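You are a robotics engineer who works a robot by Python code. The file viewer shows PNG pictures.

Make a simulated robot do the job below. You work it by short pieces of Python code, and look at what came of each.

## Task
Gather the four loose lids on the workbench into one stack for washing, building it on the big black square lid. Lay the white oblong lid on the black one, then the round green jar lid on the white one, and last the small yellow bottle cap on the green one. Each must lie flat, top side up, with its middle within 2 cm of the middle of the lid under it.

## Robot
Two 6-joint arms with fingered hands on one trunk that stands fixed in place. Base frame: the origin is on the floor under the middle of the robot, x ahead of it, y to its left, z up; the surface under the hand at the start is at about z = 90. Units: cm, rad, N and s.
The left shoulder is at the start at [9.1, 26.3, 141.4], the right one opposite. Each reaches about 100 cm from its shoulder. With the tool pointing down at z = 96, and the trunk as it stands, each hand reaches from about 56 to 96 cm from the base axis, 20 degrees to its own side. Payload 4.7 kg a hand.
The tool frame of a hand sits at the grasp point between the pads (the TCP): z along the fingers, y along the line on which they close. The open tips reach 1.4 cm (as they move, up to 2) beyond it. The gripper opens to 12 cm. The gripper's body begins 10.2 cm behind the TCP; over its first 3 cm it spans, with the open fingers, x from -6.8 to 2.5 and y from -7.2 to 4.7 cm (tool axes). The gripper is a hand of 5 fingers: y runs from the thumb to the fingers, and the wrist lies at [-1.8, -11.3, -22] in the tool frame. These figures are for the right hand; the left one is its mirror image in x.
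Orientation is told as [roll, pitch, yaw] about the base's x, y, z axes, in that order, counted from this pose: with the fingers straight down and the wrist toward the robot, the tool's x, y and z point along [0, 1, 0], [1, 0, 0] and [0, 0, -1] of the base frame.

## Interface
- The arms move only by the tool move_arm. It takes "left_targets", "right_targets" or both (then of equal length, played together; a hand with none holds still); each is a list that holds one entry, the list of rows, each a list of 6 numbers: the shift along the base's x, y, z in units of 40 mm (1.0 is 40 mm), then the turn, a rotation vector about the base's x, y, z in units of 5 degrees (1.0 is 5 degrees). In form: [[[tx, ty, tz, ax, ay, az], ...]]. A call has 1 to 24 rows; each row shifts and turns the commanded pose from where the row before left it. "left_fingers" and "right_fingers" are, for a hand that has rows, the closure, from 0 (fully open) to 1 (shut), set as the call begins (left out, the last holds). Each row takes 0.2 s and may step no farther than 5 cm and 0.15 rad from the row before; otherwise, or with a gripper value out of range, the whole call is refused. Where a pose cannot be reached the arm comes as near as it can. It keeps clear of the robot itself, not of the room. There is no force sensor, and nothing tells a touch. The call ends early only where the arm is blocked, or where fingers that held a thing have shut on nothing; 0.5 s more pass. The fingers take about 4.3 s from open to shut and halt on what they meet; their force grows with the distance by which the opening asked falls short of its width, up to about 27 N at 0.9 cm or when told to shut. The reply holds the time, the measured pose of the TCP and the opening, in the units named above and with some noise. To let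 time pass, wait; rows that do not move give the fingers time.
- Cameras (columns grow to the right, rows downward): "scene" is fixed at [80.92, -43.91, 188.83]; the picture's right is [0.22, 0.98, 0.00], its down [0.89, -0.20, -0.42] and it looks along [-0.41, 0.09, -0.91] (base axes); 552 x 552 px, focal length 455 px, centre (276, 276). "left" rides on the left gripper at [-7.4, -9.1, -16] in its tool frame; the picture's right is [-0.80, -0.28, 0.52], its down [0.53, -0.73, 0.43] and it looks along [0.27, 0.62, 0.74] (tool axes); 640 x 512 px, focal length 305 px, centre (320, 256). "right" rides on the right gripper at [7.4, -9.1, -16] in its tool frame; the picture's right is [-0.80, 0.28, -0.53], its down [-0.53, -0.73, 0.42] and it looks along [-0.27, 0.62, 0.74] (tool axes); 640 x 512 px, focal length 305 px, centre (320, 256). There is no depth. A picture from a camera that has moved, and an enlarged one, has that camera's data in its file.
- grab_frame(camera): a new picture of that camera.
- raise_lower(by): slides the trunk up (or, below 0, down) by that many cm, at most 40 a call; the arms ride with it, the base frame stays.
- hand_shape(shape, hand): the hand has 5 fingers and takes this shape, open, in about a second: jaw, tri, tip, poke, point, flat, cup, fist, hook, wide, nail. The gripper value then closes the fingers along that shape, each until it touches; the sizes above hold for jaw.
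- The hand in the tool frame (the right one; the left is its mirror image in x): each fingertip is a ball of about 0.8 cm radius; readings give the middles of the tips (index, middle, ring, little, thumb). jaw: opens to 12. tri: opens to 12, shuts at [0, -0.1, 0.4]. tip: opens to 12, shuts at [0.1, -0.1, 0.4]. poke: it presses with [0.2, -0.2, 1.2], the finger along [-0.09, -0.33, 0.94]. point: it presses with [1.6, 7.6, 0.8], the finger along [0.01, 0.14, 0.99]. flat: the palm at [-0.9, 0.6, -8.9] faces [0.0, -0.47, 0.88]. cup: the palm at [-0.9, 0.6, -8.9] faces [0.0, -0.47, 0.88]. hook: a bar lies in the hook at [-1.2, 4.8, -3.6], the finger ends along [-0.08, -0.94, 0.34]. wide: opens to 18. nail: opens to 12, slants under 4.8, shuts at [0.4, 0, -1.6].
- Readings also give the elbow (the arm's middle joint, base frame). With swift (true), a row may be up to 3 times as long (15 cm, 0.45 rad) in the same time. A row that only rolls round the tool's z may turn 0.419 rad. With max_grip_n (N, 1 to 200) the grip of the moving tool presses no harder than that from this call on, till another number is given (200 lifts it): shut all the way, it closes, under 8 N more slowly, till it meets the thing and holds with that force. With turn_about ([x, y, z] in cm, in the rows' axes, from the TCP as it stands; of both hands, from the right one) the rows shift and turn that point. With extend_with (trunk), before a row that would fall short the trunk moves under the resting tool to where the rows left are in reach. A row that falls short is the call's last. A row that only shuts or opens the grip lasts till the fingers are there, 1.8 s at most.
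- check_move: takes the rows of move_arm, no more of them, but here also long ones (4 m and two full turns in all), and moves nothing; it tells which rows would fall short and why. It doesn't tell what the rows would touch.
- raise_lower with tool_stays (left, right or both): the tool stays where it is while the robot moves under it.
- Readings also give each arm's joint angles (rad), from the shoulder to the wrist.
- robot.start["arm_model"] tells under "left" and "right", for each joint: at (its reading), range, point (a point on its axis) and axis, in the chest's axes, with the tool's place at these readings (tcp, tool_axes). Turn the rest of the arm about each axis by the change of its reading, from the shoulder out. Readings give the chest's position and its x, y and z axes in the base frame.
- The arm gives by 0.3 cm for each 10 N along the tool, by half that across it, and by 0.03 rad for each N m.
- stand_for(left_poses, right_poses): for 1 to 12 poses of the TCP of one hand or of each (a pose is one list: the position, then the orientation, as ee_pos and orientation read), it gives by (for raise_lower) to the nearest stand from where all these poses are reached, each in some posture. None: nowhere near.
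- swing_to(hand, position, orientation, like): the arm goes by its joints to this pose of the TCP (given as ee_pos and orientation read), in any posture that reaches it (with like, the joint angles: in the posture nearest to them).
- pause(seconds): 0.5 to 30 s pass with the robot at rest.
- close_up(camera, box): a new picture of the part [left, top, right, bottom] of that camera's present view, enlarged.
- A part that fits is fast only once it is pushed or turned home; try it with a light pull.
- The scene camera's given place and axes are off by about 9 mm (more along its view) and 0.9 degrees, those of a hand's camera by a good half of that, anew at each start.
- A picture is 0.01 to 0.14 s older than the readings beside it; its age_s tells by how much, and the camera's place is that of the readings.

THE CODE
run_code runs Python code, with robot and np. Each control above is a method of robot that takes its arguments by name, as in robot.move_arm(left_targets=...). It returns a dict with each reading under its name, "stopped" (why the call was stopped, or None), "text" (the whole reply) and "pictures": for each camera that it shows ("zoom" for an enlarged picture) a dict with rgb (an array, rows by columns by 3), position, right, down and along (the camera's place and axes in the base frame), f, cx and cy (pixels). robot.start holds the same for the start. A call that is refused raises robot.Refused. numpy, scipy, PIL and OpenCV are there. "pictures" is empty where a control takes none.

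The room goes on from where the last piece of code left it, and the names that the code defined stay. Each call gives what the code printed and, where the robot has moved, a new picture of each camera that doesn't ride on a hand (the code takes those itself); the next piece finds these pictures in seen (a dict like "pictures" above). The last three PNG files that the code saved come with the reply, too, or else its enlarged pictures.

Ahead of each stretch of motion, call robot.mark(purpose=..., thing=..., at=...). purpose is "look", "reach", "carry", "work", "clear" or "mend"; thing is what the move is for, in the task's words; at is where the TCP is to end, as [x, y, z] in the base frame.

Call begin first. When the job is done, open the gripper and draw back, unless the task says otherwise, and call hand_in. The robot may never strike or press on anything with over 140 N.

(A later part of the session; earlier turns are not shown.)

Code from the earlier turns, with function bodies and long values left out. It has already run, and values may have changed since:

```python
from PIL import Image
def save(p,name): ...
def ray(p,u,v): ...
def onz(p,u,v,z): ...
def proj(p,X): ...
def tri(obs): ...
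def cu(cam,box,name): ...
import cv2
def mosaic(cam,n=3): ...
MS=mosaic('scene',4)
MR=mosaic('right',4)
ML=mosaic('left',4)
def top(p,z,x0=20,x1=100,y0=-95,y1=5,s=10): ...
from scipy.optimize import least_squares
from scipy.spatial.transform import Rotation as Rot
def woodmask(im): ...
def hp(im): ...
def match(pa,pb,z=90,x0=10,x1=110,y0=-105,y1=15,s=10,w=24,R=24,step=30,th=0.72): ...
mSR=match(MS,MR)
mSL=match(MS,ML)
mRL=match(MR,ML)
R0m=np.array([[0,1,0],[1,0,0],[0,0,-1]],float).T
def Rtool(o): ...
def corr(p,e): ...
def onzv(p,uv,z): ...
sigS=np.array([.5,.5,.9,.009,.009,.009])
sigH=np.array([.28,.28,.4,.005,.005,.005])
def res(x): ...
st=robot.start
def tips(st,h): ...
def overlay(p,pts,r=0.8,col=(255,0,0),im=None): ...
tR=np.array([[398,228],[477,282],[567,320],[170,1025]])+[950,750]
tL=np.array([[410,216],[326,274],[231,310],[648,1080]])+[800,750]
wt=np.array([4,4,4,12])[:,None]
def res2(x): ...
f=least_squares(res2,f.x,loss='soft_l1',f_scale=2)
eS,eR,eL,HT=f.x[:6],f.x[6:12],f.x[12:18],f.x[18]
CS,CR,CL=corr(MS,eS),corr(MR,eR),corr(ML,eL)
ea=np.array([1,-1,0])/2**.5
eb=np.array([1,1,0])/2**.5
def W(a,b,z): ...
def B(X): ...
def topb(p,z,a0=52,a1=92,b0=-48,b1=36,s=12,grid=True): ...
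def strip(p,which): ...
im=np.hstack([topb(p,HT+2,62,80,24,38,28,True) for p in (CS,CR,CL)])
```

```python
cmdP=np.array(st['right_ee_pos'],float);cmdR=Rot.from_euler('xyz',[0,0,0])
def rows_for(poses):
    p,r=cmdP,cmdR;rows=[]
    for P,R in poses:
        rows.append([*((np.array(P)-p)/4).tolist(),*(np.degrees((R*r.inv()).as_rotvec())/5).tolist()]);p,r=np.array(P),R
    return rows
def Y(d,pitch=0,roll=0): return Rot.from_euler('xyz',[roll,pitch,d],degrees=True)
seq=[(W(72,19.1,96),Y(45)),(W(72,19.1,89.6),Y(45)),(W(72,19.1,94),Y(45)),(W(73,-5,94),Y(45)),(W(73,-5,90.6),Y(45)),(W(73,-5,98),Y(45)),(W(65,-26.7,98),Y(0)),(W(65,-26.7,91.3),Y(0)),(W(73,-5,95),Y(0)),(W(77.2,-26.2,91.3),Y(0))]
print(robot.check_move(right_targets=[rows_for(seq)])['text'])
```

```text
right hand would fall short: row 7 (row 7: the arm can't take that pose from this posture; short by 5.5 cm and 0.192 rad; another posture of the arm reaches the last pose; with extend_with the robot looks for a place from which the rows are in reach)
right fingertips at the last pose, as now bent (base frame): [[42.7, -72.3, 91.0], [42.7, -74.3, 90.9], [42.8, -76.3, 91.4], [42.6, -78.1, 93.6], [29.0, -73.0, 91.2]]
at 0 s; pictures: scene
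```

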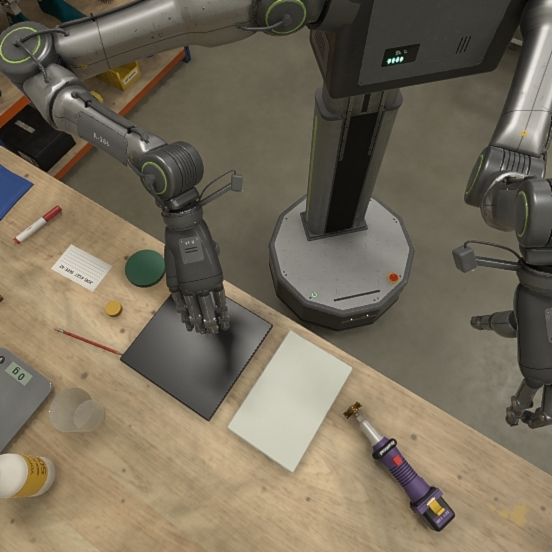

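```python
AM=st['arm_model']['right']
def fk(q,stt=st):
    T=np.eye(4);pts=[]
    for i in range(7):
        ax=np.array(AM['axis'][i]);p=np.array(AM['point'][i])
        pts.append(T[:3,:3]@p+T[:3,3])
        if np.linalg.norm(ax)<.5: continue
        R=Rot.from_rotvec(ax*(q[i]-AM['at'][i])).as_matrix();M=np.eye(4);M[:3,:3]=R;M[:3,3]=p-R@p;T=T@M
    C=np.array(stt['chest axes']).T;c=np.array(stt['chest position'])
    return c+C@(T[:3,:3]@AM['tcp']+T[:3,3]),C@T[:3,:3]@np.array(AM['tool_axes']).T,c+np.array(pts)@C.T
lo,hi=np.array(AM['range']).T;idx=[0,1,3,4,5,6]
def ik(P,R,q0):
    def r(x):
        q=np.zeros(7);q[idx]=x;p,M,_=fk(q);return np.r_[p-P,30*Rot.from_matrix(M@(R.as_matrix()@R0m).T).as_rotvec()]
    s=least_squares(r,np.clip(np.array(q0)[idx],lo[idx]+1e-3,hi[idx]-1e-3),bounds=(lo[idx],hi[idx]));q=np.zeros(7);q[idx]=s.x
    return q,np.linalg.norm(s.fun)
q=st['right_joint angles'];print(fk(q)[0],lo,hi)
for P,y in [(W(72,19.1,96),45),(W(72,19.1,89.6),45),(W(73,-5,93),45),(W(73,-5,97),45),(W(65,-26.7,97),-20),(W(65,-26.7,97),-45),(W(65,-26.7,91),-45),(W(65,-26.7,91),0),(W(65,-26.7,91),20),(W(65,-26.7,91),45),(W(65,-26.7,96),45),(W(73,-5,95),-45),(W(73,-5,95),-20),(W(77.2,-26.2,91.3),0),(W(77.2,-26.2,91.3),-30)]:
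    q,e=ik(P,Y(y),q);print(B(P),y,q,round(e,2),fk(q)[2][3])
```

```text
[ 45.185 -47.822 111.401] [-1.152 -0.401  0.     0.035 -2.862 -2.007 -3.002] [2.967 2.566 0.    2.513 2.862 2.007 3.002]
[72.  19.1 96. ] 45 [ 0.387  0.579  0.     1.577  0.986 -1.42  -0.617] 0.0 [ 26.361 -48.724 108.591]
[72.  19.1 89.6] 45 [ 0.354  0.517  0.     1.456  0.949 -1.324 -0.739] 0.0 [ 25.284 -46.647 106.663]
[73. -5. 93.] 45 [-0.045  1.007  0.     1.627  1.485 -1.104 -0.87 ] 0.0 [  8.681 -62.801 117.19 ]
[73. -5. 97.] 45 [-0.051  1.092  0.     1.693  1.536 -1.096 -0.801] 0.0 [  8.594 -64.592 120.289]
[ 65.  -26.7  97. ] -20 [-1.047  1.639  0.     2.104 -0.144 -0.481  1.918] 0.0 [ -1.8   -68.318 146.066]
[ 65.  -26.7  97. ] -45 [-0.878  1.485  0.     2.216  0.202 -0.909  1.833] 0.0 [ -5.012 -67.988 140.361]
[ 65.  -26.7  91. ] -45 [-0.727  1.171  0.     2.109  0.227 -0.943  1.481] 0.0 [-10.318 -64.418 128.607]
[ 65.  -26.7  91. ] 0 [-0.823  1.32   0.     1.894  0.884 -0.248  0.361] 0.0 [ -8.786 -66.415 134.749]
[ 65.  -26.7  91. ] 20 [-0.774  1.334  0.     1.774  1.964 -0.346 -0.963] 0.0 [ -7.489 -66.816 134.454]
[ 65.  -26.7  91. ] 45 [-0.646  1.311  0.     1.629  2.156 -0.729 -1.494] 0.0 [ -5.384 -67.027 132.054]
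[ 65.  -26.7  96. ] 45 [-0.795  1.515  0.     1.71   2.463 -0.606 -1.644] 0.0 [ -2.92  -68.47  140.413]
[73. -5. 95.] -45 [-1.152  2.566  0.     2.029  2.862  0.472  0.171] 12.06 [ 31.267 -55.209 158.849]
[73. -5. 95.] -20 [-1.152  2.566  0.     2.08   2.834  0.555 -0.165] 9.25 [ 31.267 -55.209 158.849]
[ 77.2 -26.2  91.3] 0 [-0.504  1.272  0.     1.563  1.547 -0.462 -0.345] 0.0 [ -2.849 -66.967 129.147]
[ 77.2 -26.2  91.3] -30 [-0.519  1.241  0.     1.745  0.65  -0.635  0.906] 0.0 [ -3.744 -66.479 128.186]
at 0 s; pictures: none, as the robot has not moved
```

```python
robot.mark(purpose='reach',thing='white oblong lid',at=W(71.7,19.1,89.6).tolist())
o=robot.hand_shape(shape='wide',hand='right');print(o['text'])
def hc(name='a.png'):
    p=robot.grab_frame(camera='right')['pictures']['right'];save(p,name);return corr(p,eR)
p=hc()
```

```text
t: 0.9
left_ee_pos: [72.32, -10.56, 125.82]
left_orientation: [0.002, 0.002, -0.002]
left_grip_width: 11.94
left_shape: jaw
left_fingertips: [[-0.7, 6.78, 0.41], [1.35, 6.81, 0.52], [3.29, 6.97, -0.01], [5.08, 6.73, -2.17], [0.08, -6.88, 0.27]]
left_joint angles: [1.187, -0.346, 0.0, 1.389, -0.344, -1.902, 0.389]
left_elbow: [41.91, 4.67, 124.47]
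right_ee_pos: [45.62, -48.13, 110.95]
right_orientation: [0.002, 0.002, 0.0]
right_grip_width: 17.85
right_shape: wide
right_fingertips: [[0.68, 9.69, -1.76], [-1.26, 9.75, -1.67], [-3.32, 9.48, -1.89], [-5.31, 8.93, -4.05], [0.13, -9.96, -1.78]]
right_joint angles: [-0.136, 1.429, 0.0, 2.353, 0.915, -1.112, 0.841]
right_elbow: [7.39, -69.02, 133.45]
trunk travel left (down, up): [-87.7, 6.3]
chest position: [0.51, -0.4, 140.06]
chest axes: [[1.0, 0.0001, -0.0035], [0.0, 1.0, 0.003], [0.0035, -0.003, 1.0]]
at 1 s; pictures: scene, a.png
```

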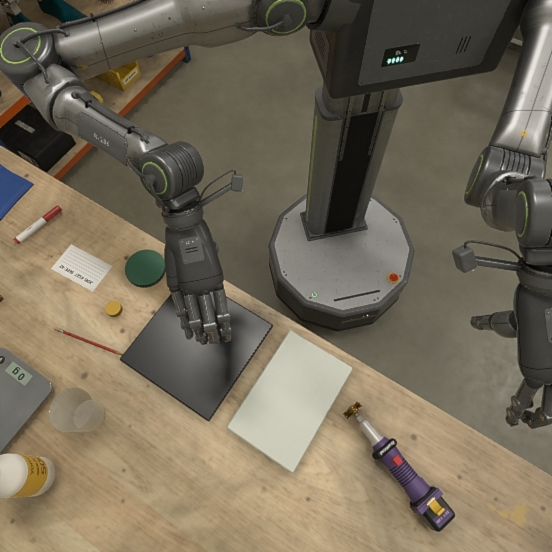

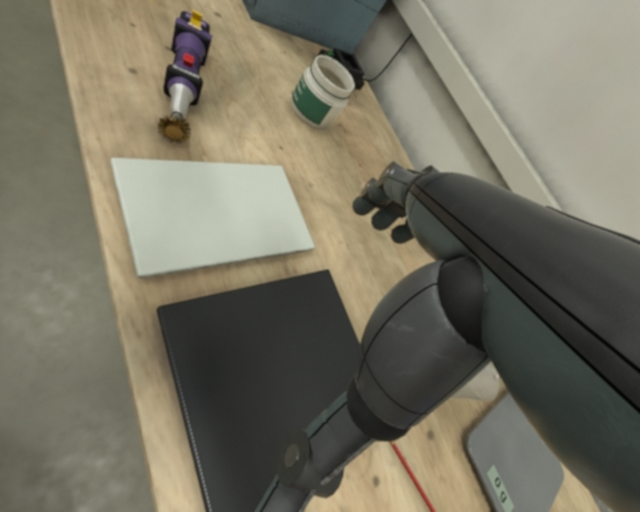

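```python
from scipy.spatial.transform import Slerp
from scipy.interpolate import BSpline
def path(ctrl,R1=None,step=3.0,astep=0.10,n=None):
    C=np.array([cmdP]+[np.array(c,float) for c in ctrl]);k=min(3,len(C)-1)
    kn=np.r_[[0]*k,np.linspace(0,1,len(C)-k+1),[1]*k];u=np.linspace(0,1,400);X=BSpline(kn,C,k)(u)
    s=np.r_[0,np.cumsum(np.linalg.norm(np.diff(X,axis=0),axis=1))]+u*1e-9
    R1=cmdR if R1 is None else R1;ang=(R1*cmdR.inv()).magnitude()
    if n is None:n=int(max(2,np.ceil(s[-1]/step),np.ceil(ang/astep)))
    t=np.arange(1,n+1)/n;e=0.35*t+0.65*(3*t**2-2*t**3)
    sl=Slerp([0,1],Rot.concatenate([cmdR,R1]))
    return [(np.array([np.interp(x*s[-1],s,X[:,i]) for i in range(3)]),sl(min(1,x))) for x in e]
def show(o):
    print('t',o['t'],'stopped',o['stopped'],'tcp(b)',B(o['right_ee_pos']),'cmd',B(cmdP),'ori',o['right_orientation'],'w',o['right_grip_width'],'q',o['right_joint angles'])
    print(B(tips(o,'right')).round(2).tolist());print(o['right_fingertips'])
def go(poses,fingers=None,**kw):
    global cmdP,cmdR,o
    if fingers is not None:kw['right_fingers']=float(fingers)
    o=robot.move_arm(right_targets=[rows_for(poses)],**kw)
    cmdP,cmdR=np.array(poses[-1][0]),poses[-1][1]
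    show(o)
    if o['stopped'] or 'short' in o['text']:print(o['text'])
    return o
ps=path([W(71.9,19.2,103),W(71.9,19.2,92)],Y(45))
print(robot.check_move(right_targets=[rows_for(ps)])['text'])
go(ps,fingers=0.03)
p=hc()
```

```text
every row is in reach
right fingertips at the last pose, as now bent (base frame): [[70.6, -29.8, 94.0], [72.0, -31.2, 93.9], [73.3, -32.8, 94.0], [74.3, -34.6, 96.2], [57.2, -44.1, 94.0]]
t 4.3 stopped None tcp(b) [71.729 19.29  92.04 ] cmd [71.9 19.2 92. ] ori [0.001, 0.001, 0.784] w 17.43 q [0.354, 0.538, 0.0, 1.546, 0.949, -1.375, -0.667]
[[70.99, 28.75, 93.76], [72.98, 28.91, 93.66], [75.06, 28.94, 94.05], [77.01, 28.34, 96.26], [71.75, 9.56, 93.75]]
[[0.75, 9.46, -1.73], [-1.24, 9.62, -1.63], [-3.32, 9.65, -2.02], [-5.26, 9.05, -4.23], [-0.03, -9.73, -1.7]]
at 4 s; pictures: scene, a.png
```

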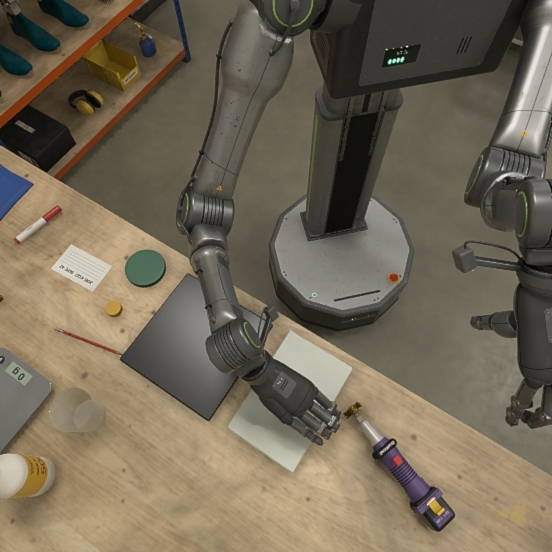

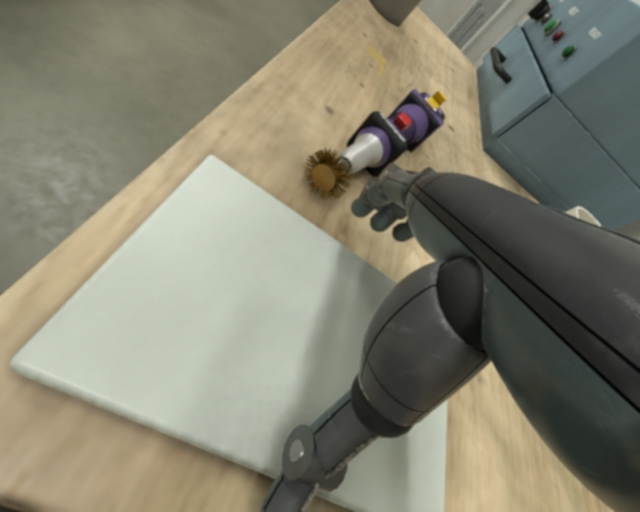

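```python
MR2=mosaic('right',4);MS2=mosaic('scene',4);ML2=mosaic('left',4)
m2S=match(MR2,MS,w=14,R=20,step=16);m2R=match(MR2,MR,w=14,R=20,step=16);m2L=match(MR2,ML,w=14,R=20,step=16)
print(len(m2S),len(m2R),len(m2L))
def res3(x):
    s_,r_,l_=corr(MS,x[:6]),corr(MR,x[6:12]),corr(ML,x[12:18]);r2=corr(MR2,x[6:12]+x[19:25]);h=x[18]
    o=[res2(x),x[19:25]/np.array([.05,.05,.05,.002,.002,.002])]
    for a,b,m in[(r2,s_,m2S),(r2,r_,m2R),(r2,l_,m2L)]:
        m=m[m[:,4]>.85]
        o.append(((onzv(a,m[:,:2],h)-onzv(b,m[:,2:4],h))[:,:2]/0.06).ravel())
    return np.concatenate(o)
f3=least_squares(res3,np.r_[f.x,np.zeros(6)],loss='soft_l1',f_scale=1.5)
print(f3.x[:6],f3.x[6:12],f3.x[12:18],f3.x[18:],np.median(abs(f3.fun)));print(np.sqrt(np.diag(np.linalg.inv(f3.jac.T@f3.jac))))
eS,eR,eL,HT=f3.x[:6],f3.x[6:12],f3.x[12:18],f3.x[18]
CS,CR,CL=corr(MS,eS),corr(MR,eR),corr(ML,eL);CR2=corr(MR2,eR+f3.x[19:]);CS2=corr(MS2,eS);CL2=corr(ML2,eL)
Image.fromarray(np.vstack([topb(CR2,HT+.8),topb(CS2,HT+.8)])).save('a.png')
Image.fromarray(overlay(CL2,tips(o,'right'))).crop((1900,950,2560,1850)).save('b.png')
Image.fromarray(overlay(CR2,tips(o,'right'))).crop((0,500,1800,2048)).resize((1080,929)).save('c.png')
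```

```text
115 79 187
[ 0.415 -0.664 -0.135 -0.    -0.01  -0.001] [ 0.01  -0.172  0.013  0.    -0.01  -0.002] [ 0.132 -0.173  1.211 -0.003  0.001 -0.002] [89.818  0.083 -0.012 -0.004  0.001 -0.    -0.001] 0.23179878590203393
[0.093 0.242 0.13  0.002 0.001 0.002 0.053 0.053 0.108 0.001 0.001 0.001
 0.044 0.043 0.091 0.001 0.001 0.001 0.139 0.042 0.039 0.036 0.    0.
 0.   ]
at 4 s; pictures: a.png, b.png, c.png
```

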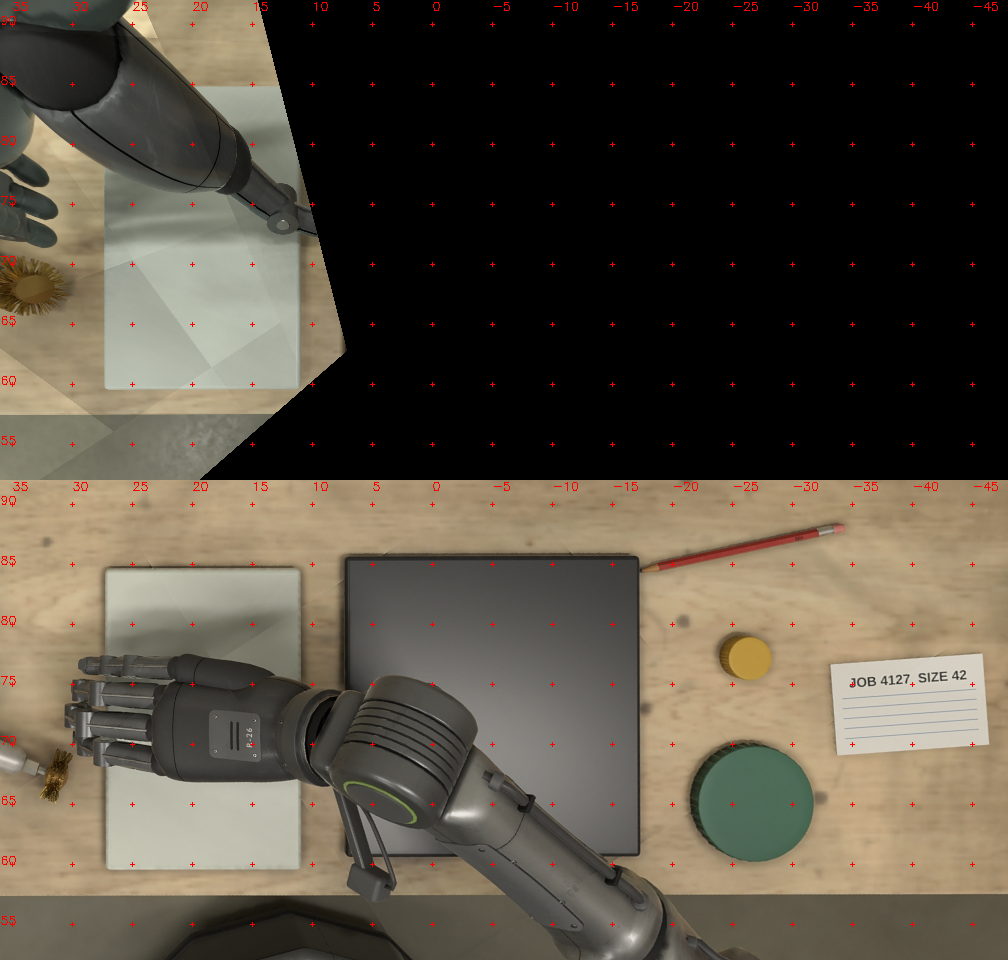

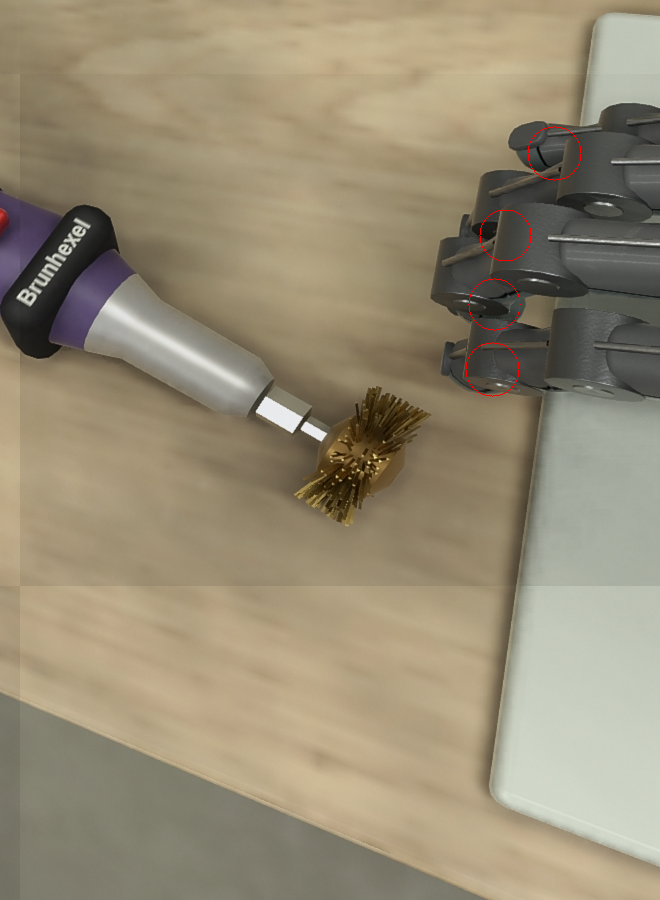

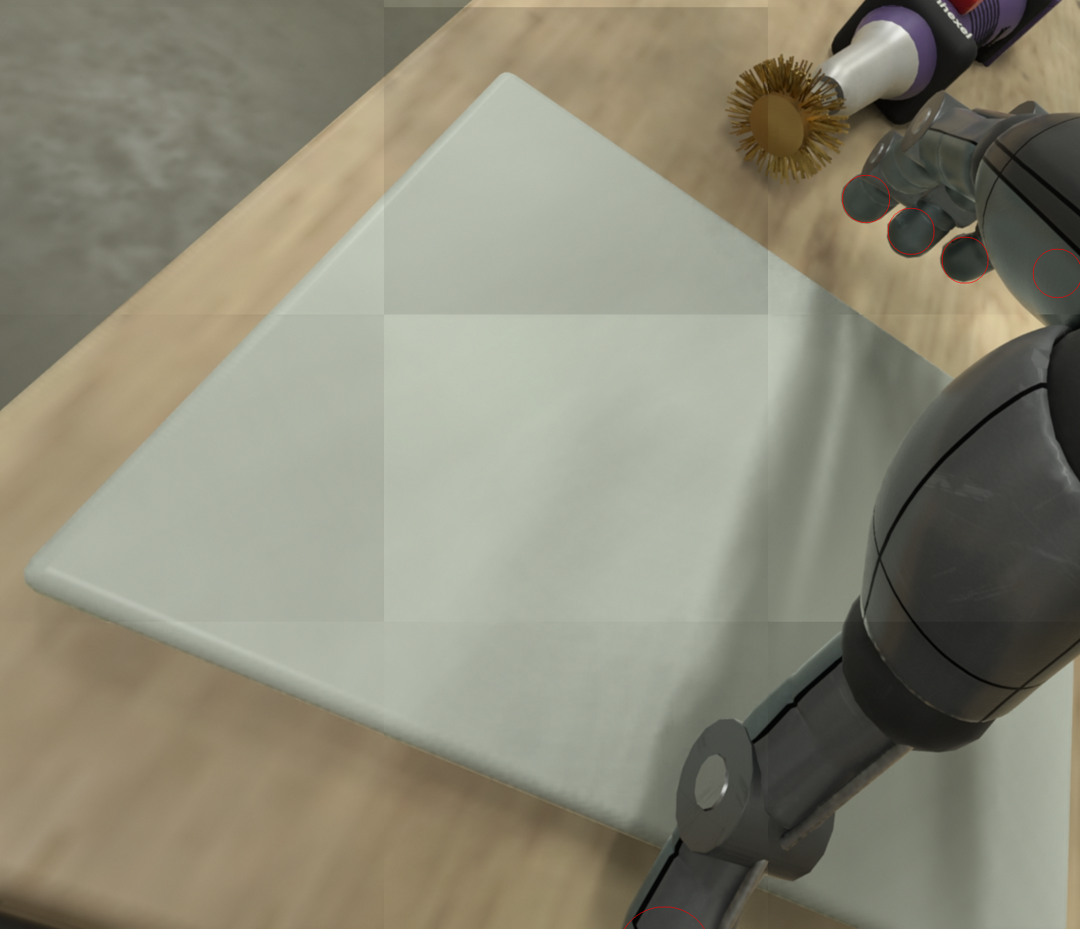

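```python
go(path([W(72.25,19.12,89.3)],n=4))
p=corr(cu('right',[150,130,630,512],'a.png'),eR)
cu('left',[440,260,640,420],'b.png');
```

```text
t 5.5 stopped None tcp(b) [71.729 18.965 89.41 ] cmd [72.25 19.12 89.3 ] ori [0.002, 0.001, 0.784] w 17.44 q [0.342, 0.518, 0.0, 1.491, 0.944, -1.333, -0.721]
[[71.0, 28.43, 91.13], [72.99, 28.58, 91.03], [75.07, 28.61, 91.41], [77.01, 28.01, 93.62], [71.75, 9.24, 91.12]]
[[0.75, 9.46, -1.73], [-1.24, 9.62, -1.63], [-3.32, 9.65, -2.02], [-5.26, 9.05, -4.23], [-0.03, -9.73, -1.7]]
at 6 s; pictures: scene, a.png, b.png
```

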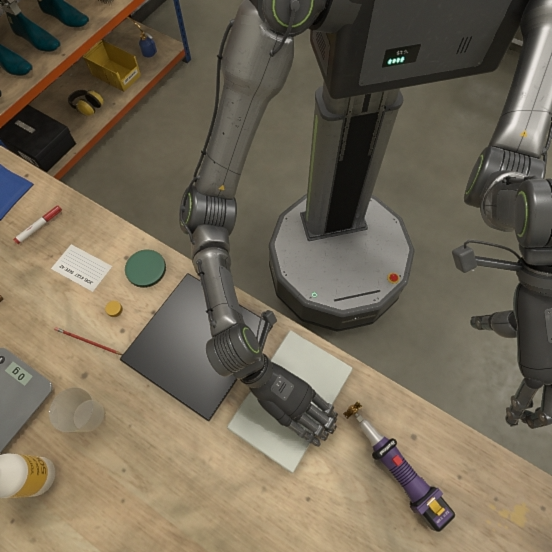

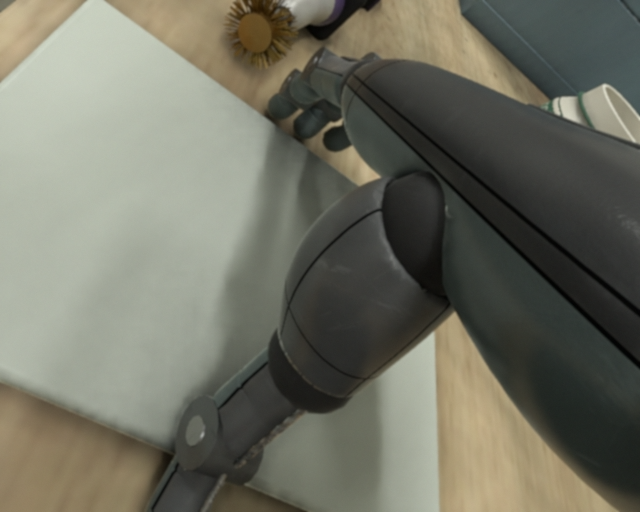

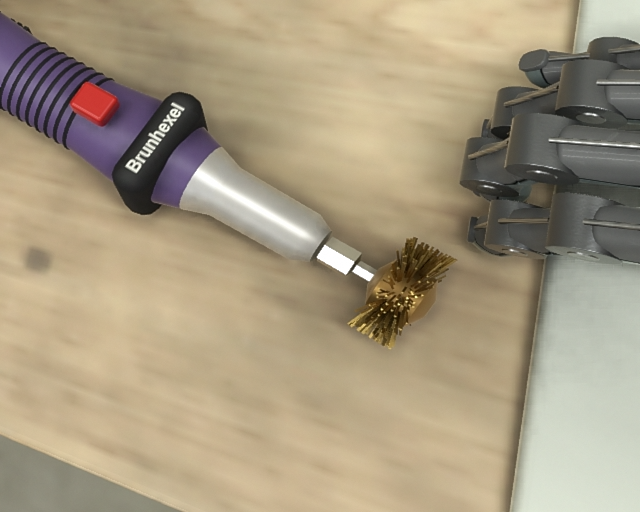

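```python
go([(cmdP+[0,0,-0.1],cmdR)]+[(cmdP+[0,0,-0.1],cmdR)]*3,fingers=1,max_grip_n=12)
p=corr(cu('right',[150,130,630,512],'a.png'),eR)
cu('left',[440,260,640,420],'b.png');
```

```text
t 6.9 stopped None tcp(b) [71.969 19.445 89.98 ] cmd [72.25 19.12 89.2 ] ori [-0.004, -0.024, 0.787] w 16.52 q [0.337, 0.524, 0.0, 1.494, 0.963, -1.311, -0.73]
[[71.31, 28.2, 91.13], [73.24, 28.38, 90.94], [75.23, 27.78, 91.08], [77.08, 26.37, 92.57], [71.99, 9.7, 91.58]]
[[0.64, 8.78, -0.94], [-1.29, 8.95, -0.74], [-3.28, 8.35, -0.89], [-5.13, 6.98, -2.4], [-0.01, -9.7, -1.83]]
at 7 s; pictures: scene, a.png, b.png
```

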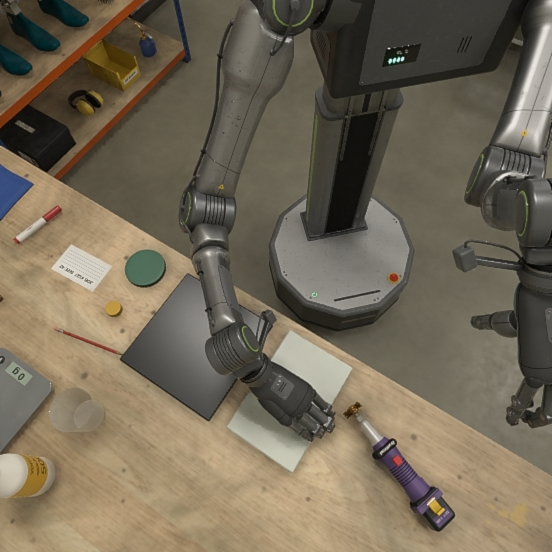

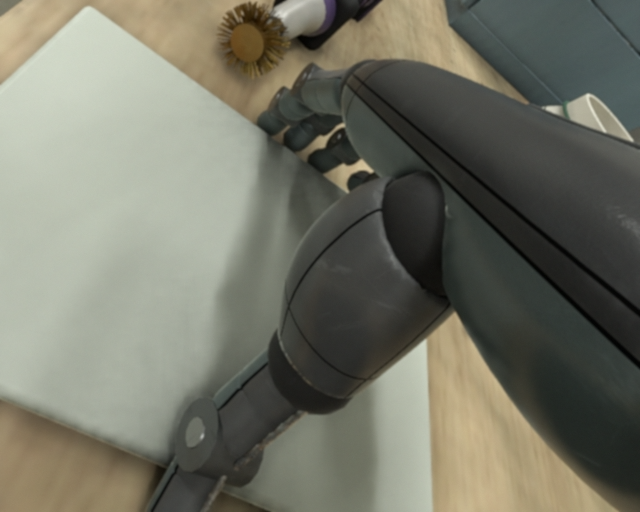

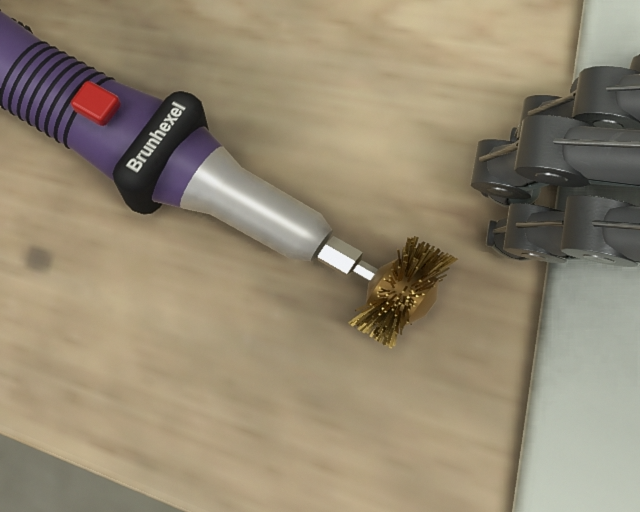

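```python
g=robot.grab_frame(camera='right');print(g['text'])
p=corr(cu('right',[220,400,360,512],'a.png'),eR)
Image.fromarray(overlay(p,tips(o,'right'))).save('a.png')
p=corr(cu('right',[310,160,450,272],'b.png'),eR)
Image.fromarray(overlay(p,tips(o,'right'))).save('b.png')
s2=corr(cu('scene',[200,310,380,490],'c.png'),eS)
Image.fromarray(np.hstack([topb(q,HT+.8,55,90,0,35,16) for q in (s2,corr(g['pictures']['right'],eR))])).save('c.png')
```

```text
taken
at 7 s; pictures: a.png, b.png, c.png
```

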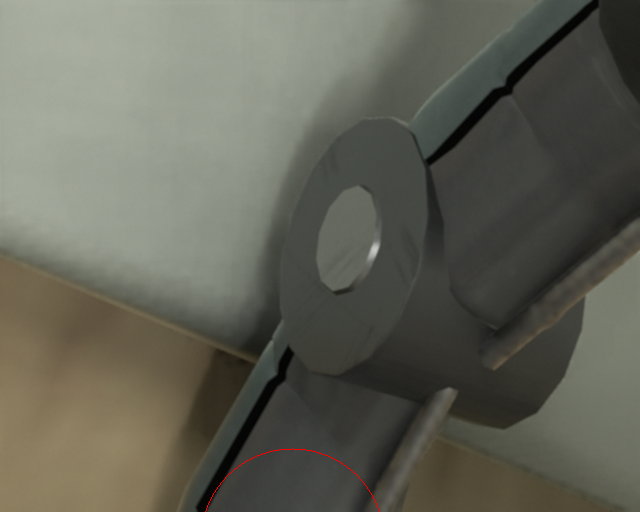

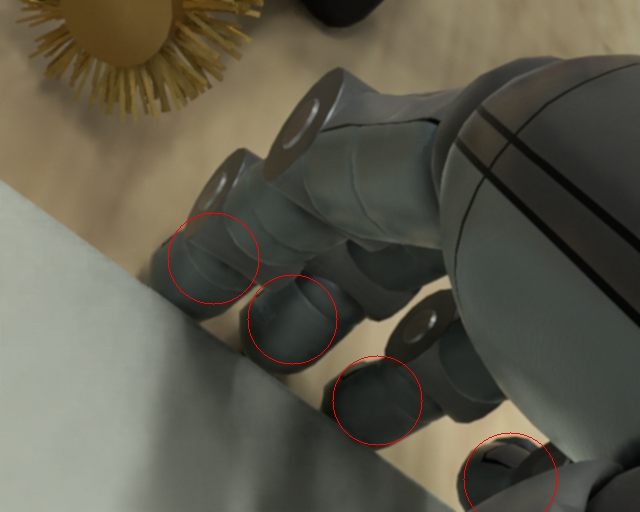

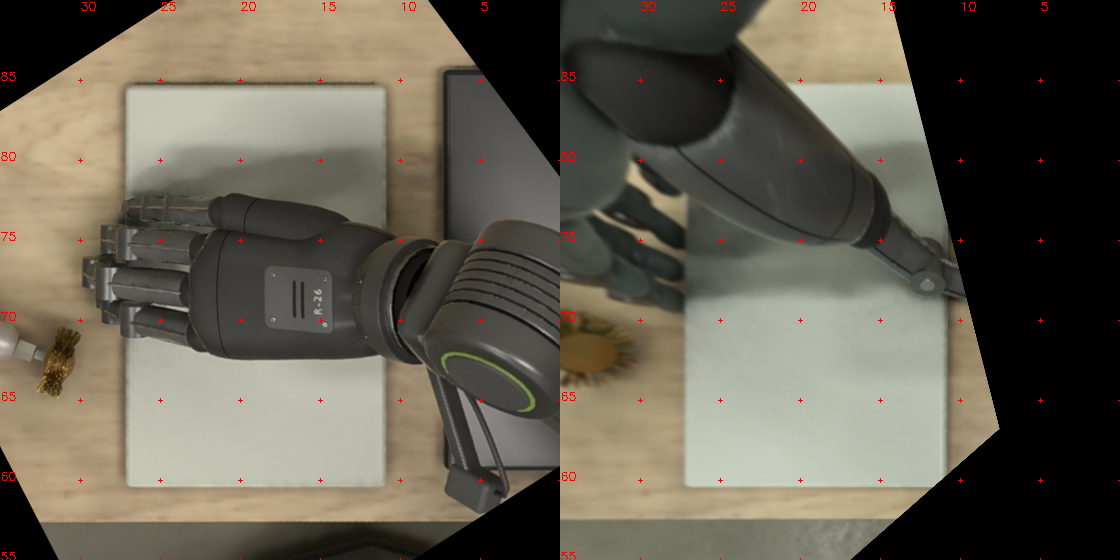

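```python
o=robot.pause(seconds=0.5);show(o)
p=corr(cu('right',[220,400,360,512],'a.png'),eR)
Image.fromarray(overlay(p,tips(o,'right'))).save('a.png')
p=corr(cu('right',[310,160,450,272],'b.png'),eR)
Image.fromarray(overlay(p,tips(o,'right'))).save('b.png')
```

```text
t 7.4 stopped None tcp(b) [71.962 19.453 90.03 ] cmd [72.25 19.12 89.2 ] ori [-0.005, -0.027, 0.789] w 16.47 q [0.337, 0.524, 0.0, 1.494, 0.967, -1.307, -0.731]
[[71.29, 28.2, 91.2], [73.31, 28.45, 91.01], [75.21, 27.79, 91.16], [77.12, 25.81, 92.33], [72.0, 9.71, 91.6]]
[[0.64, 8.78, -0.94], [-1.38, 9.02, -0.73], [-3.28, 8.35, -0.89], [-5.19, 6.4, -2.1], [-0.01, -9.7, -1.83]]
at 7 s; pictures: scene, a.png, b.png
```

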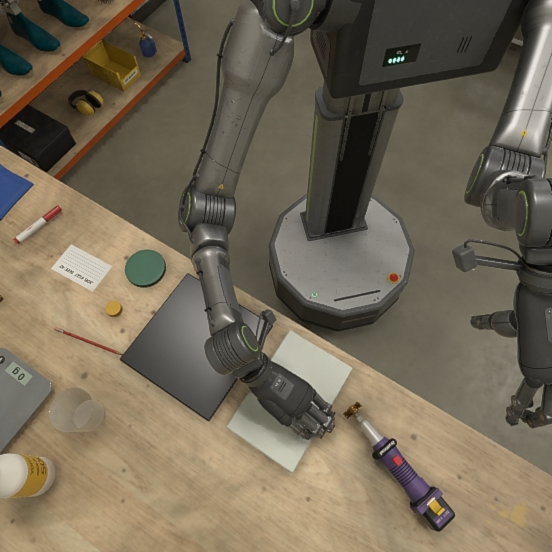

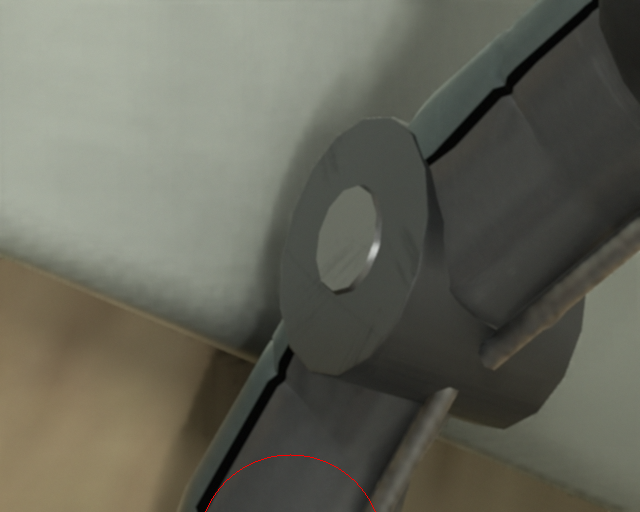

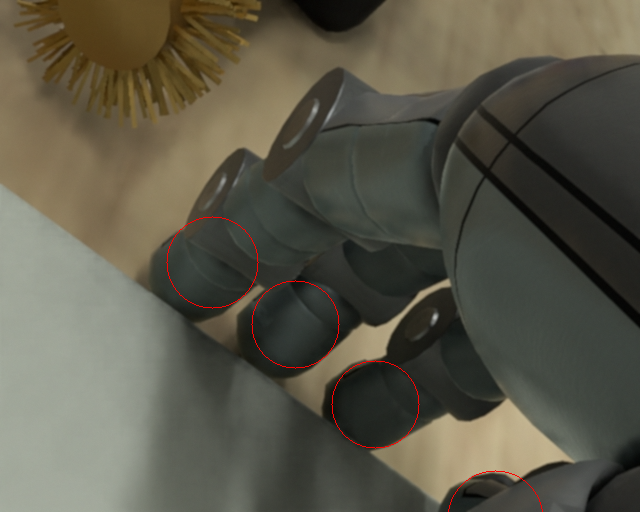

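```python
go(path([W(72.25,19.3,89.6)],Y(45,-3.4),n=3))
p=corr(cu('right',[220,400,360,512],'a.png'),eR)
Image.fromarray(overlay(p,tips(o,'right'))).save('a.png')
p=corr(cu('right',[310,160,450,272],'b.png'),eR)
Image.fromarray(overlay(p,tips(o,'right'))).save('b.png')
s2=corr(cu('scene',[200,310,380,490],'c.png'),eS);p=hc('c.png')
Image.fromarray(np.hstack([topb(q,HT+.8,55,90,0,35,16) for q in (s2,p)])).save('c.png')
```

```text
t 8.8 stopped None tcp(b) [72.082 19.318 90.09 ] cmd [72.25 19.3  89.6 ] ori [-0.002, -0.058, 0.784] w 15.84 q [0.328, 0.536, 0.0, 1.491, 1.002, -1.279, -0.74]
[[71.4, 27.63, 91.35], [73.43, 27.71, 90.93], [75.37, 27.6, 91.47], [77.3, 26.61, 93.34], [72.0, 9.6, 91.13]]
[[0.69, 8.37, -0.78], [-1.34, 8.43, -0.35], [-3.28, 8.35, -0.89], [-5.21, 7.48, -2.81], [0.07, -9.64, -1.6]]
at 9 s; pictures: scene, a.png, b.png, c.png
```

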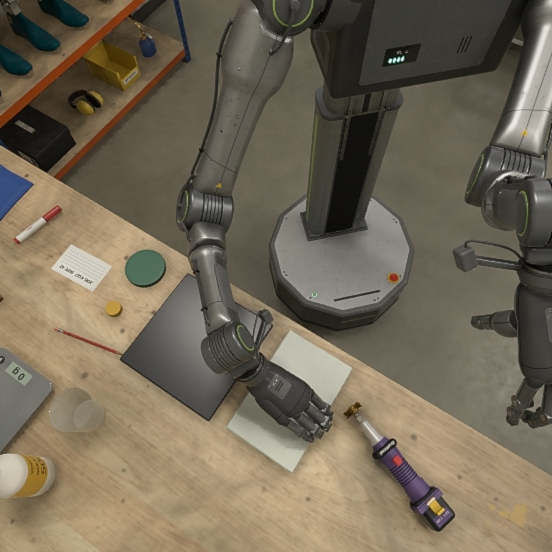

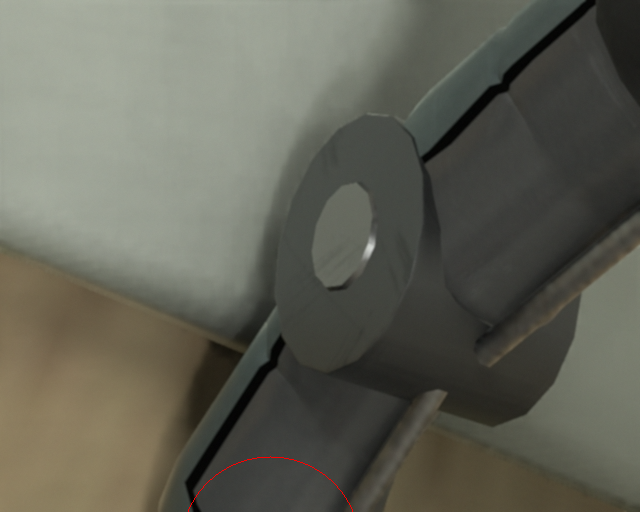

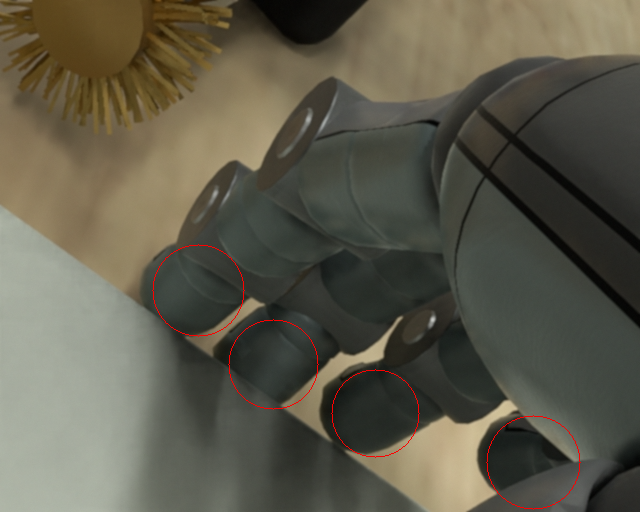

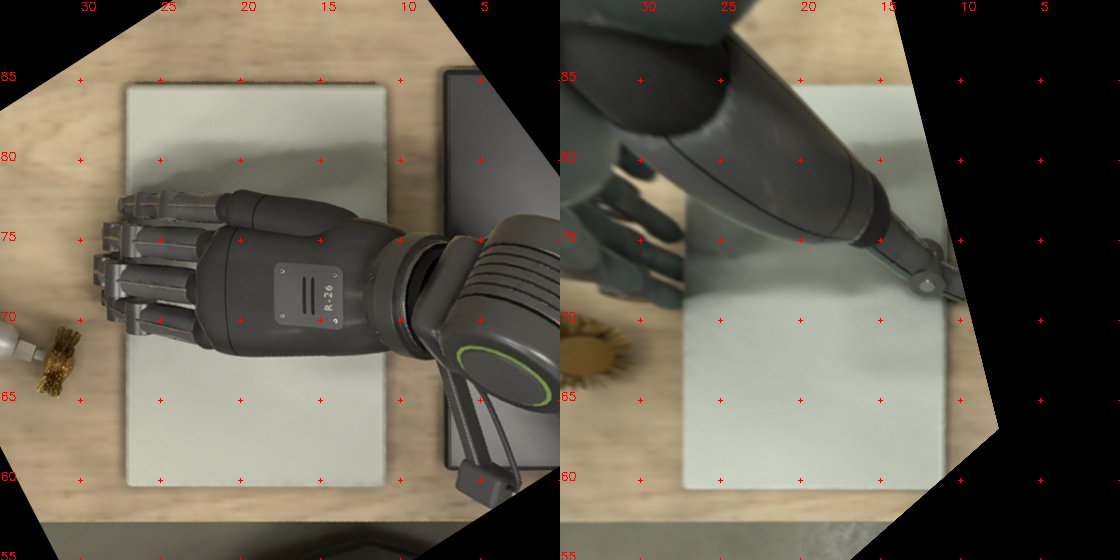

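```python
robot.mark(purpose='mend',thing='white oblong lid',at=W(72.25,19.1,89.85).tolist())
Rg=Y(45,-0.5,1.5)
print(B(np.array([[.7,9,-1],[-3.3,9,-1]])@(Rg.as_matrix()@R0m).T))
go(path([W(72.25,19.1,89.85)],Rg,n=3),fingers=0.04)
p=corr(cu('right',[220,400,360,512],'a.png'),eR)
A1=overlay(p,tips(o,'right'))
p=corr(cu('right',[310,160,450,272],'b.png'),eR)
B1=overlay(p,tips(o,'right'))
go([(cmdP,cmdR)]*3,fingers=1,max_grip_n=6)
p=corr(cu('right',[220,400,360,512],'a.png'),eR)
Image.fromarray(np.hstack([A1,overlay(p,tips(o,'right'))])).save('a.png')
p=corr(cu('right',[310,160,450,272],'b.png'),eR)
Image.fromarray(np.hstack([B1,overlay(p,tips(o,'right'))])).save('b.png')
```

```text
[[-0.674  8.991  1.096]
 [ 3.325  8.992  0.992]]
t 10.0 stopped None tcp(b) [72.09  19.085 89.95 ] cmd [72.25 19.1  89.85] ori [0.031, -0.01, 0.786] w 17.6 q [0.353, 0.532, 0.0, 1.471, 0.984, -1.337, -0.719]
[[71.51, 28.52, 91.62], [73.52, 28.5, 91.51], [75.44, 28.55, 91.87], [77.5, 27.66, 93.77], [72.15, 9.13, 91.76]]
[[0.62, 9.45, -1.56], [-1.39, 9.43, -1.51], [-3.3, 9.48, -1.93], [-5.3, 8.61, -3.9], [0.0, -9.94, -1.91]]
t 14.2 stopped None tcp(b) [72.09  19.184 90.54 ] cmd [72.25 19.1  89.85] ori [0.024, -0.03, 0.789] w 15.6 q [0.351, 0.538, 0.0, 1.477, 1.0, -1.325, -0.724]
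[[71.37, 27.56, 91.55], [73.49, 27.48, 90.95], [75.45, 27.47, 91.76], [77.33, 26.42, 93.22], [72.13, 9.94, 91.56]]
[[0.71, 8.41, -0.74], [-1.43, 8.3, -0.2], [-3.37, 8.31, -1.05], [-5.21, 7.29, -2.59], [0.02, -9.21, -1.3]]
at 14 s; pictures: scene, a.png, b.png
```

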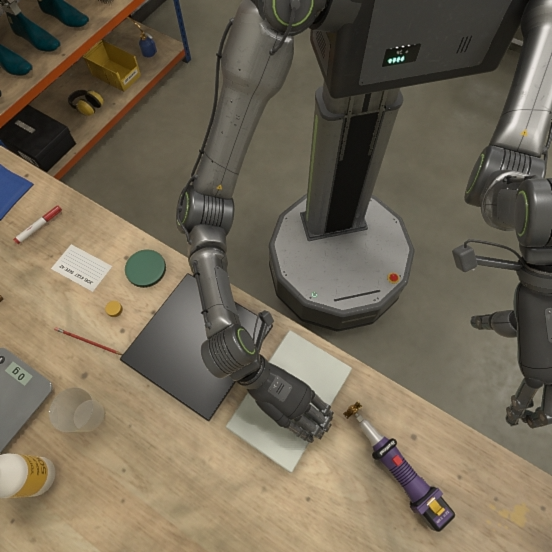

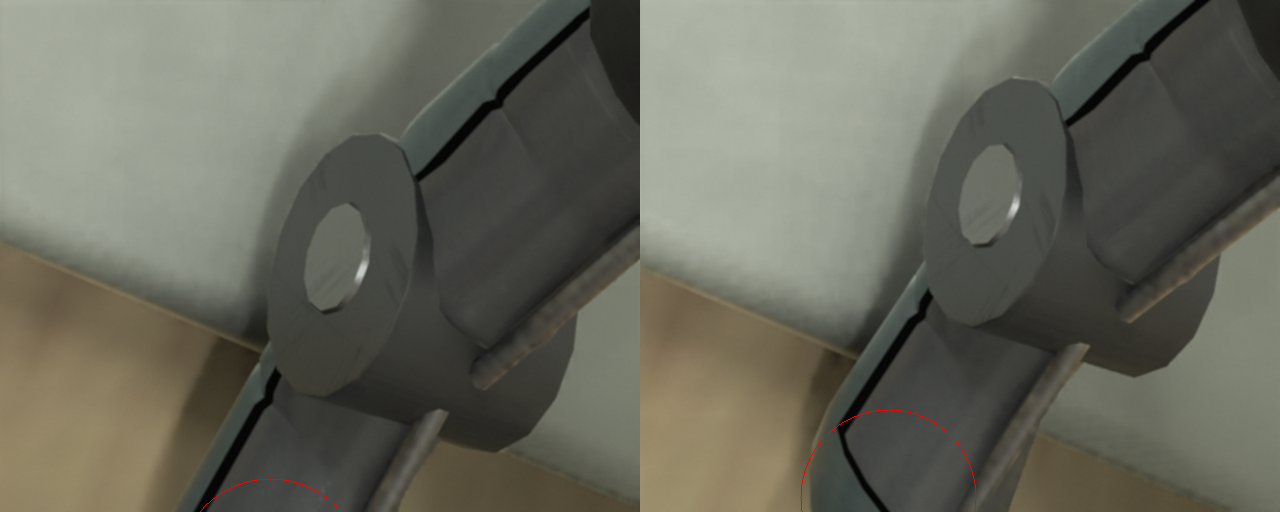

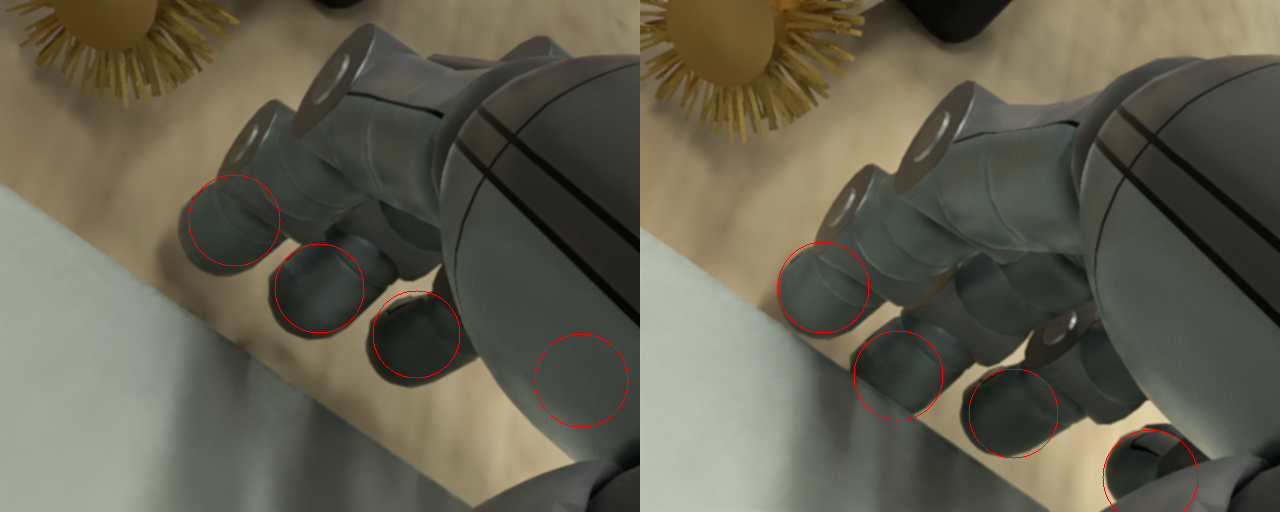

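```python
def edges(p,z,a0,a1,b0,b1,s=50):
    im=topb(p,z,a0,a1,b0,b1,s,False).astype(float).mean(0)
    c=(im[:,0]-im[:,1])/(im.sum(1)+1);c=cv2.GaussianBlur(c[None],(0,0),2)[0];g=np.abs(np.gradient(c));i=g[4:-4].argmax()+4
    return b1-i/s
M3=corr(mosaic('right',2),eR);s2=corr(cu('scene',[200,310,380,490],'c.png'),eS)
for q in (CS,s2,CR2,M3):
    print([round(edges(q,HT+.9,a,a+1,25.5,28.5),2) for a in (60.5,65)],[round(edges(q,HT+.8,a,a+1,9.5,12),2) for a in (60.5,65)])
Image.fromarray(overlay(M3,tips(o,'right'))).save('a.png')
l=corr(cu('left',[533,290,640,375],'b.png'),eL);Image.fromarray(overlay(l,tips(o,'right'))).save('b.png')
```

```text
[np.float64(27.24), np.float64(27.24)] [np.float64(10.92), np.float64(10.94)]
[np.float64(27.1), np.float64(27.08)] [np.float64(10.78), np.float64(10.78)]
[np.float64(27.24), np.float64(27.26)] [np.float64(10.96), np.float64(10.98)]
[np.float64(27.18), np.float64(27.16)] [np.float64(9.68), np.float64(10.88)]
at 14 s; pictures: c.png, a.png, b.png
```

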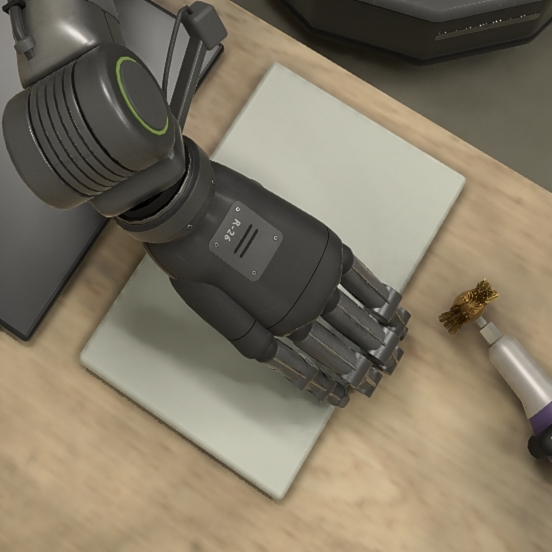

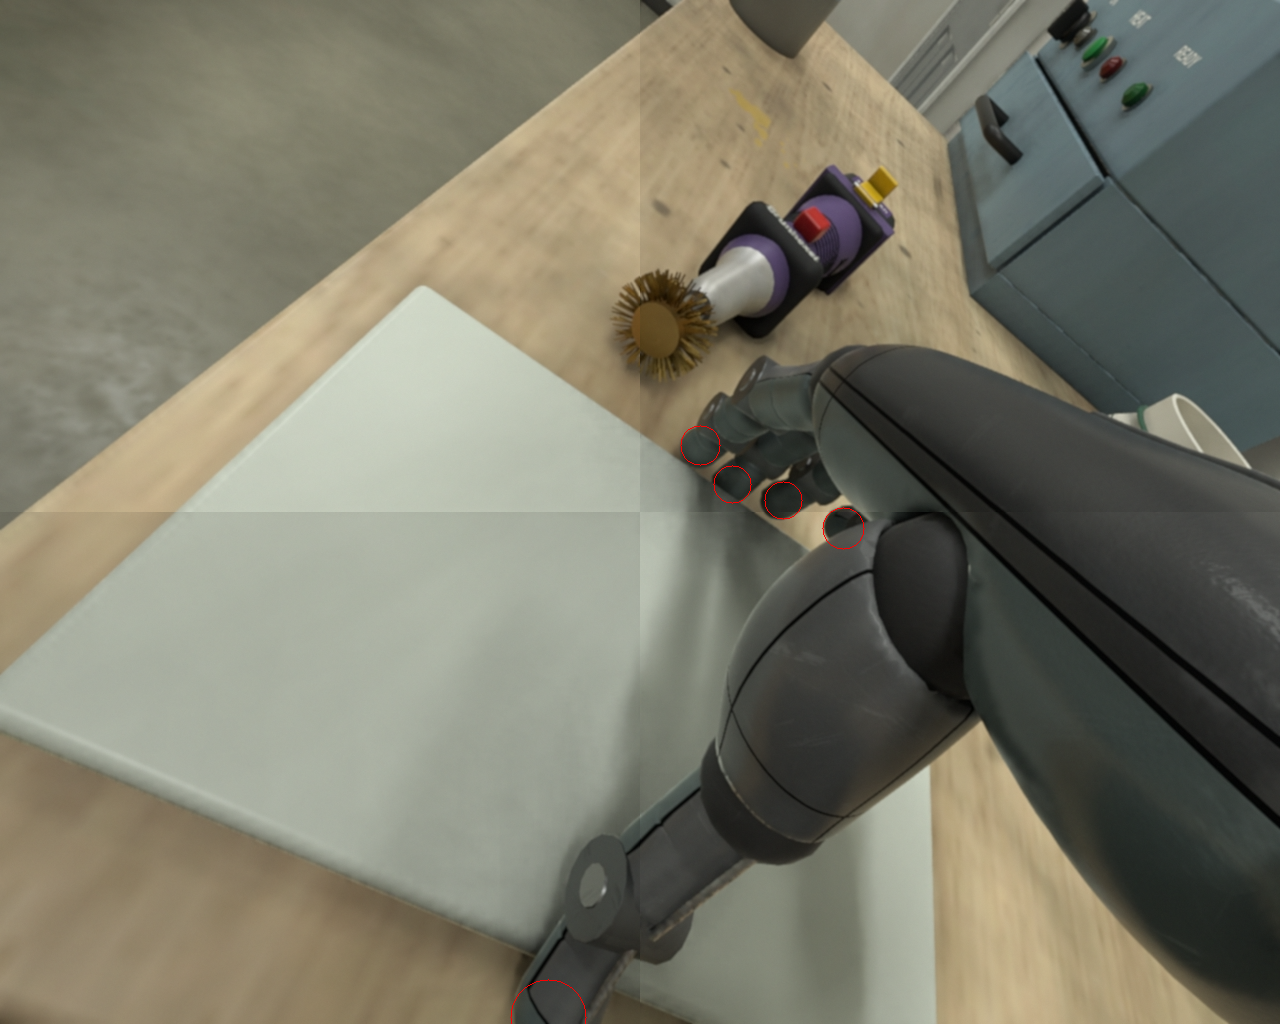

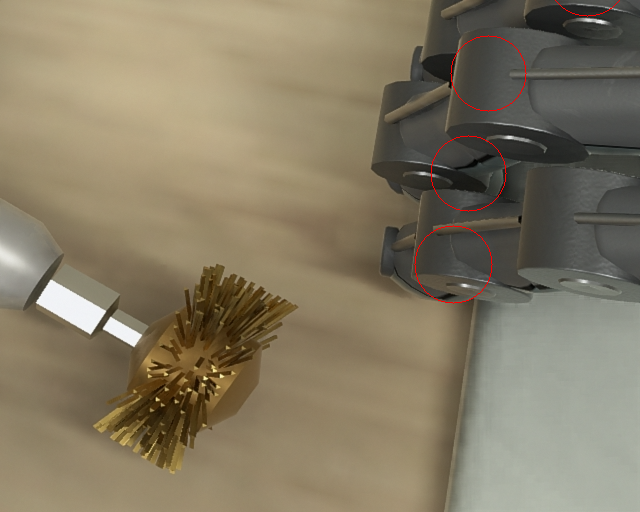

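```python
robot.mark(purpose='carry',thing='white oblong lid',at=W(73.25,-4.8,91.4).tolist())
Rg=Y(45,-2.5,1.0)
go([(W(72.25,19.15,90.1),Y(45,-1.7,1.2)),(W(72.25,19.15,90.35),Rg),(W(72.25,19.15,90.4),Rg),(W(72.25,19.15,90.45),Rg),(W(72.25,19.15,90.55),Rg)],max_grip_n=12,fingers=1)
def peek():
    p=corr(cu('right',[220,400,360,512],'a.png'),eR);A1=overlay(p,tips(o,'right'))
    p=corr(cu('right',[310,160,450,272],'a.png'),eR);B1=overlay(p,tips(o,'right'))
    Image.fromarray(np.hstack([A1,B1])).save('a.png')
    return hc('b.png')
p=peek()
```

```text
t 15.5 stopped None tcp(b) [72.153 19.035 90.67 ] cmd [72.25 19.15 90.55] ori [0.018, -0.04, 0.784] w 15.65 q [0.34, 0.543, 0.0, 1.494, 1.005, -1.314, -0.716]
[[71.54, 27.34, 91.61], [73.43, 27.15, 91.02], [75.55, 27.29, 91.99], [77.42, 26.21, 93.46], [72.14, 9.72, 91.71]]
[[0.64, 8.33, -0.6], [-1.26, 8.12, -0.05], [-3.37, 8.31, -1.05], [-5.21, 7.29, -2.59], [0.03, -9.27, -1.41]]
at 16 s; pictures: scene, a.png, b.png
```

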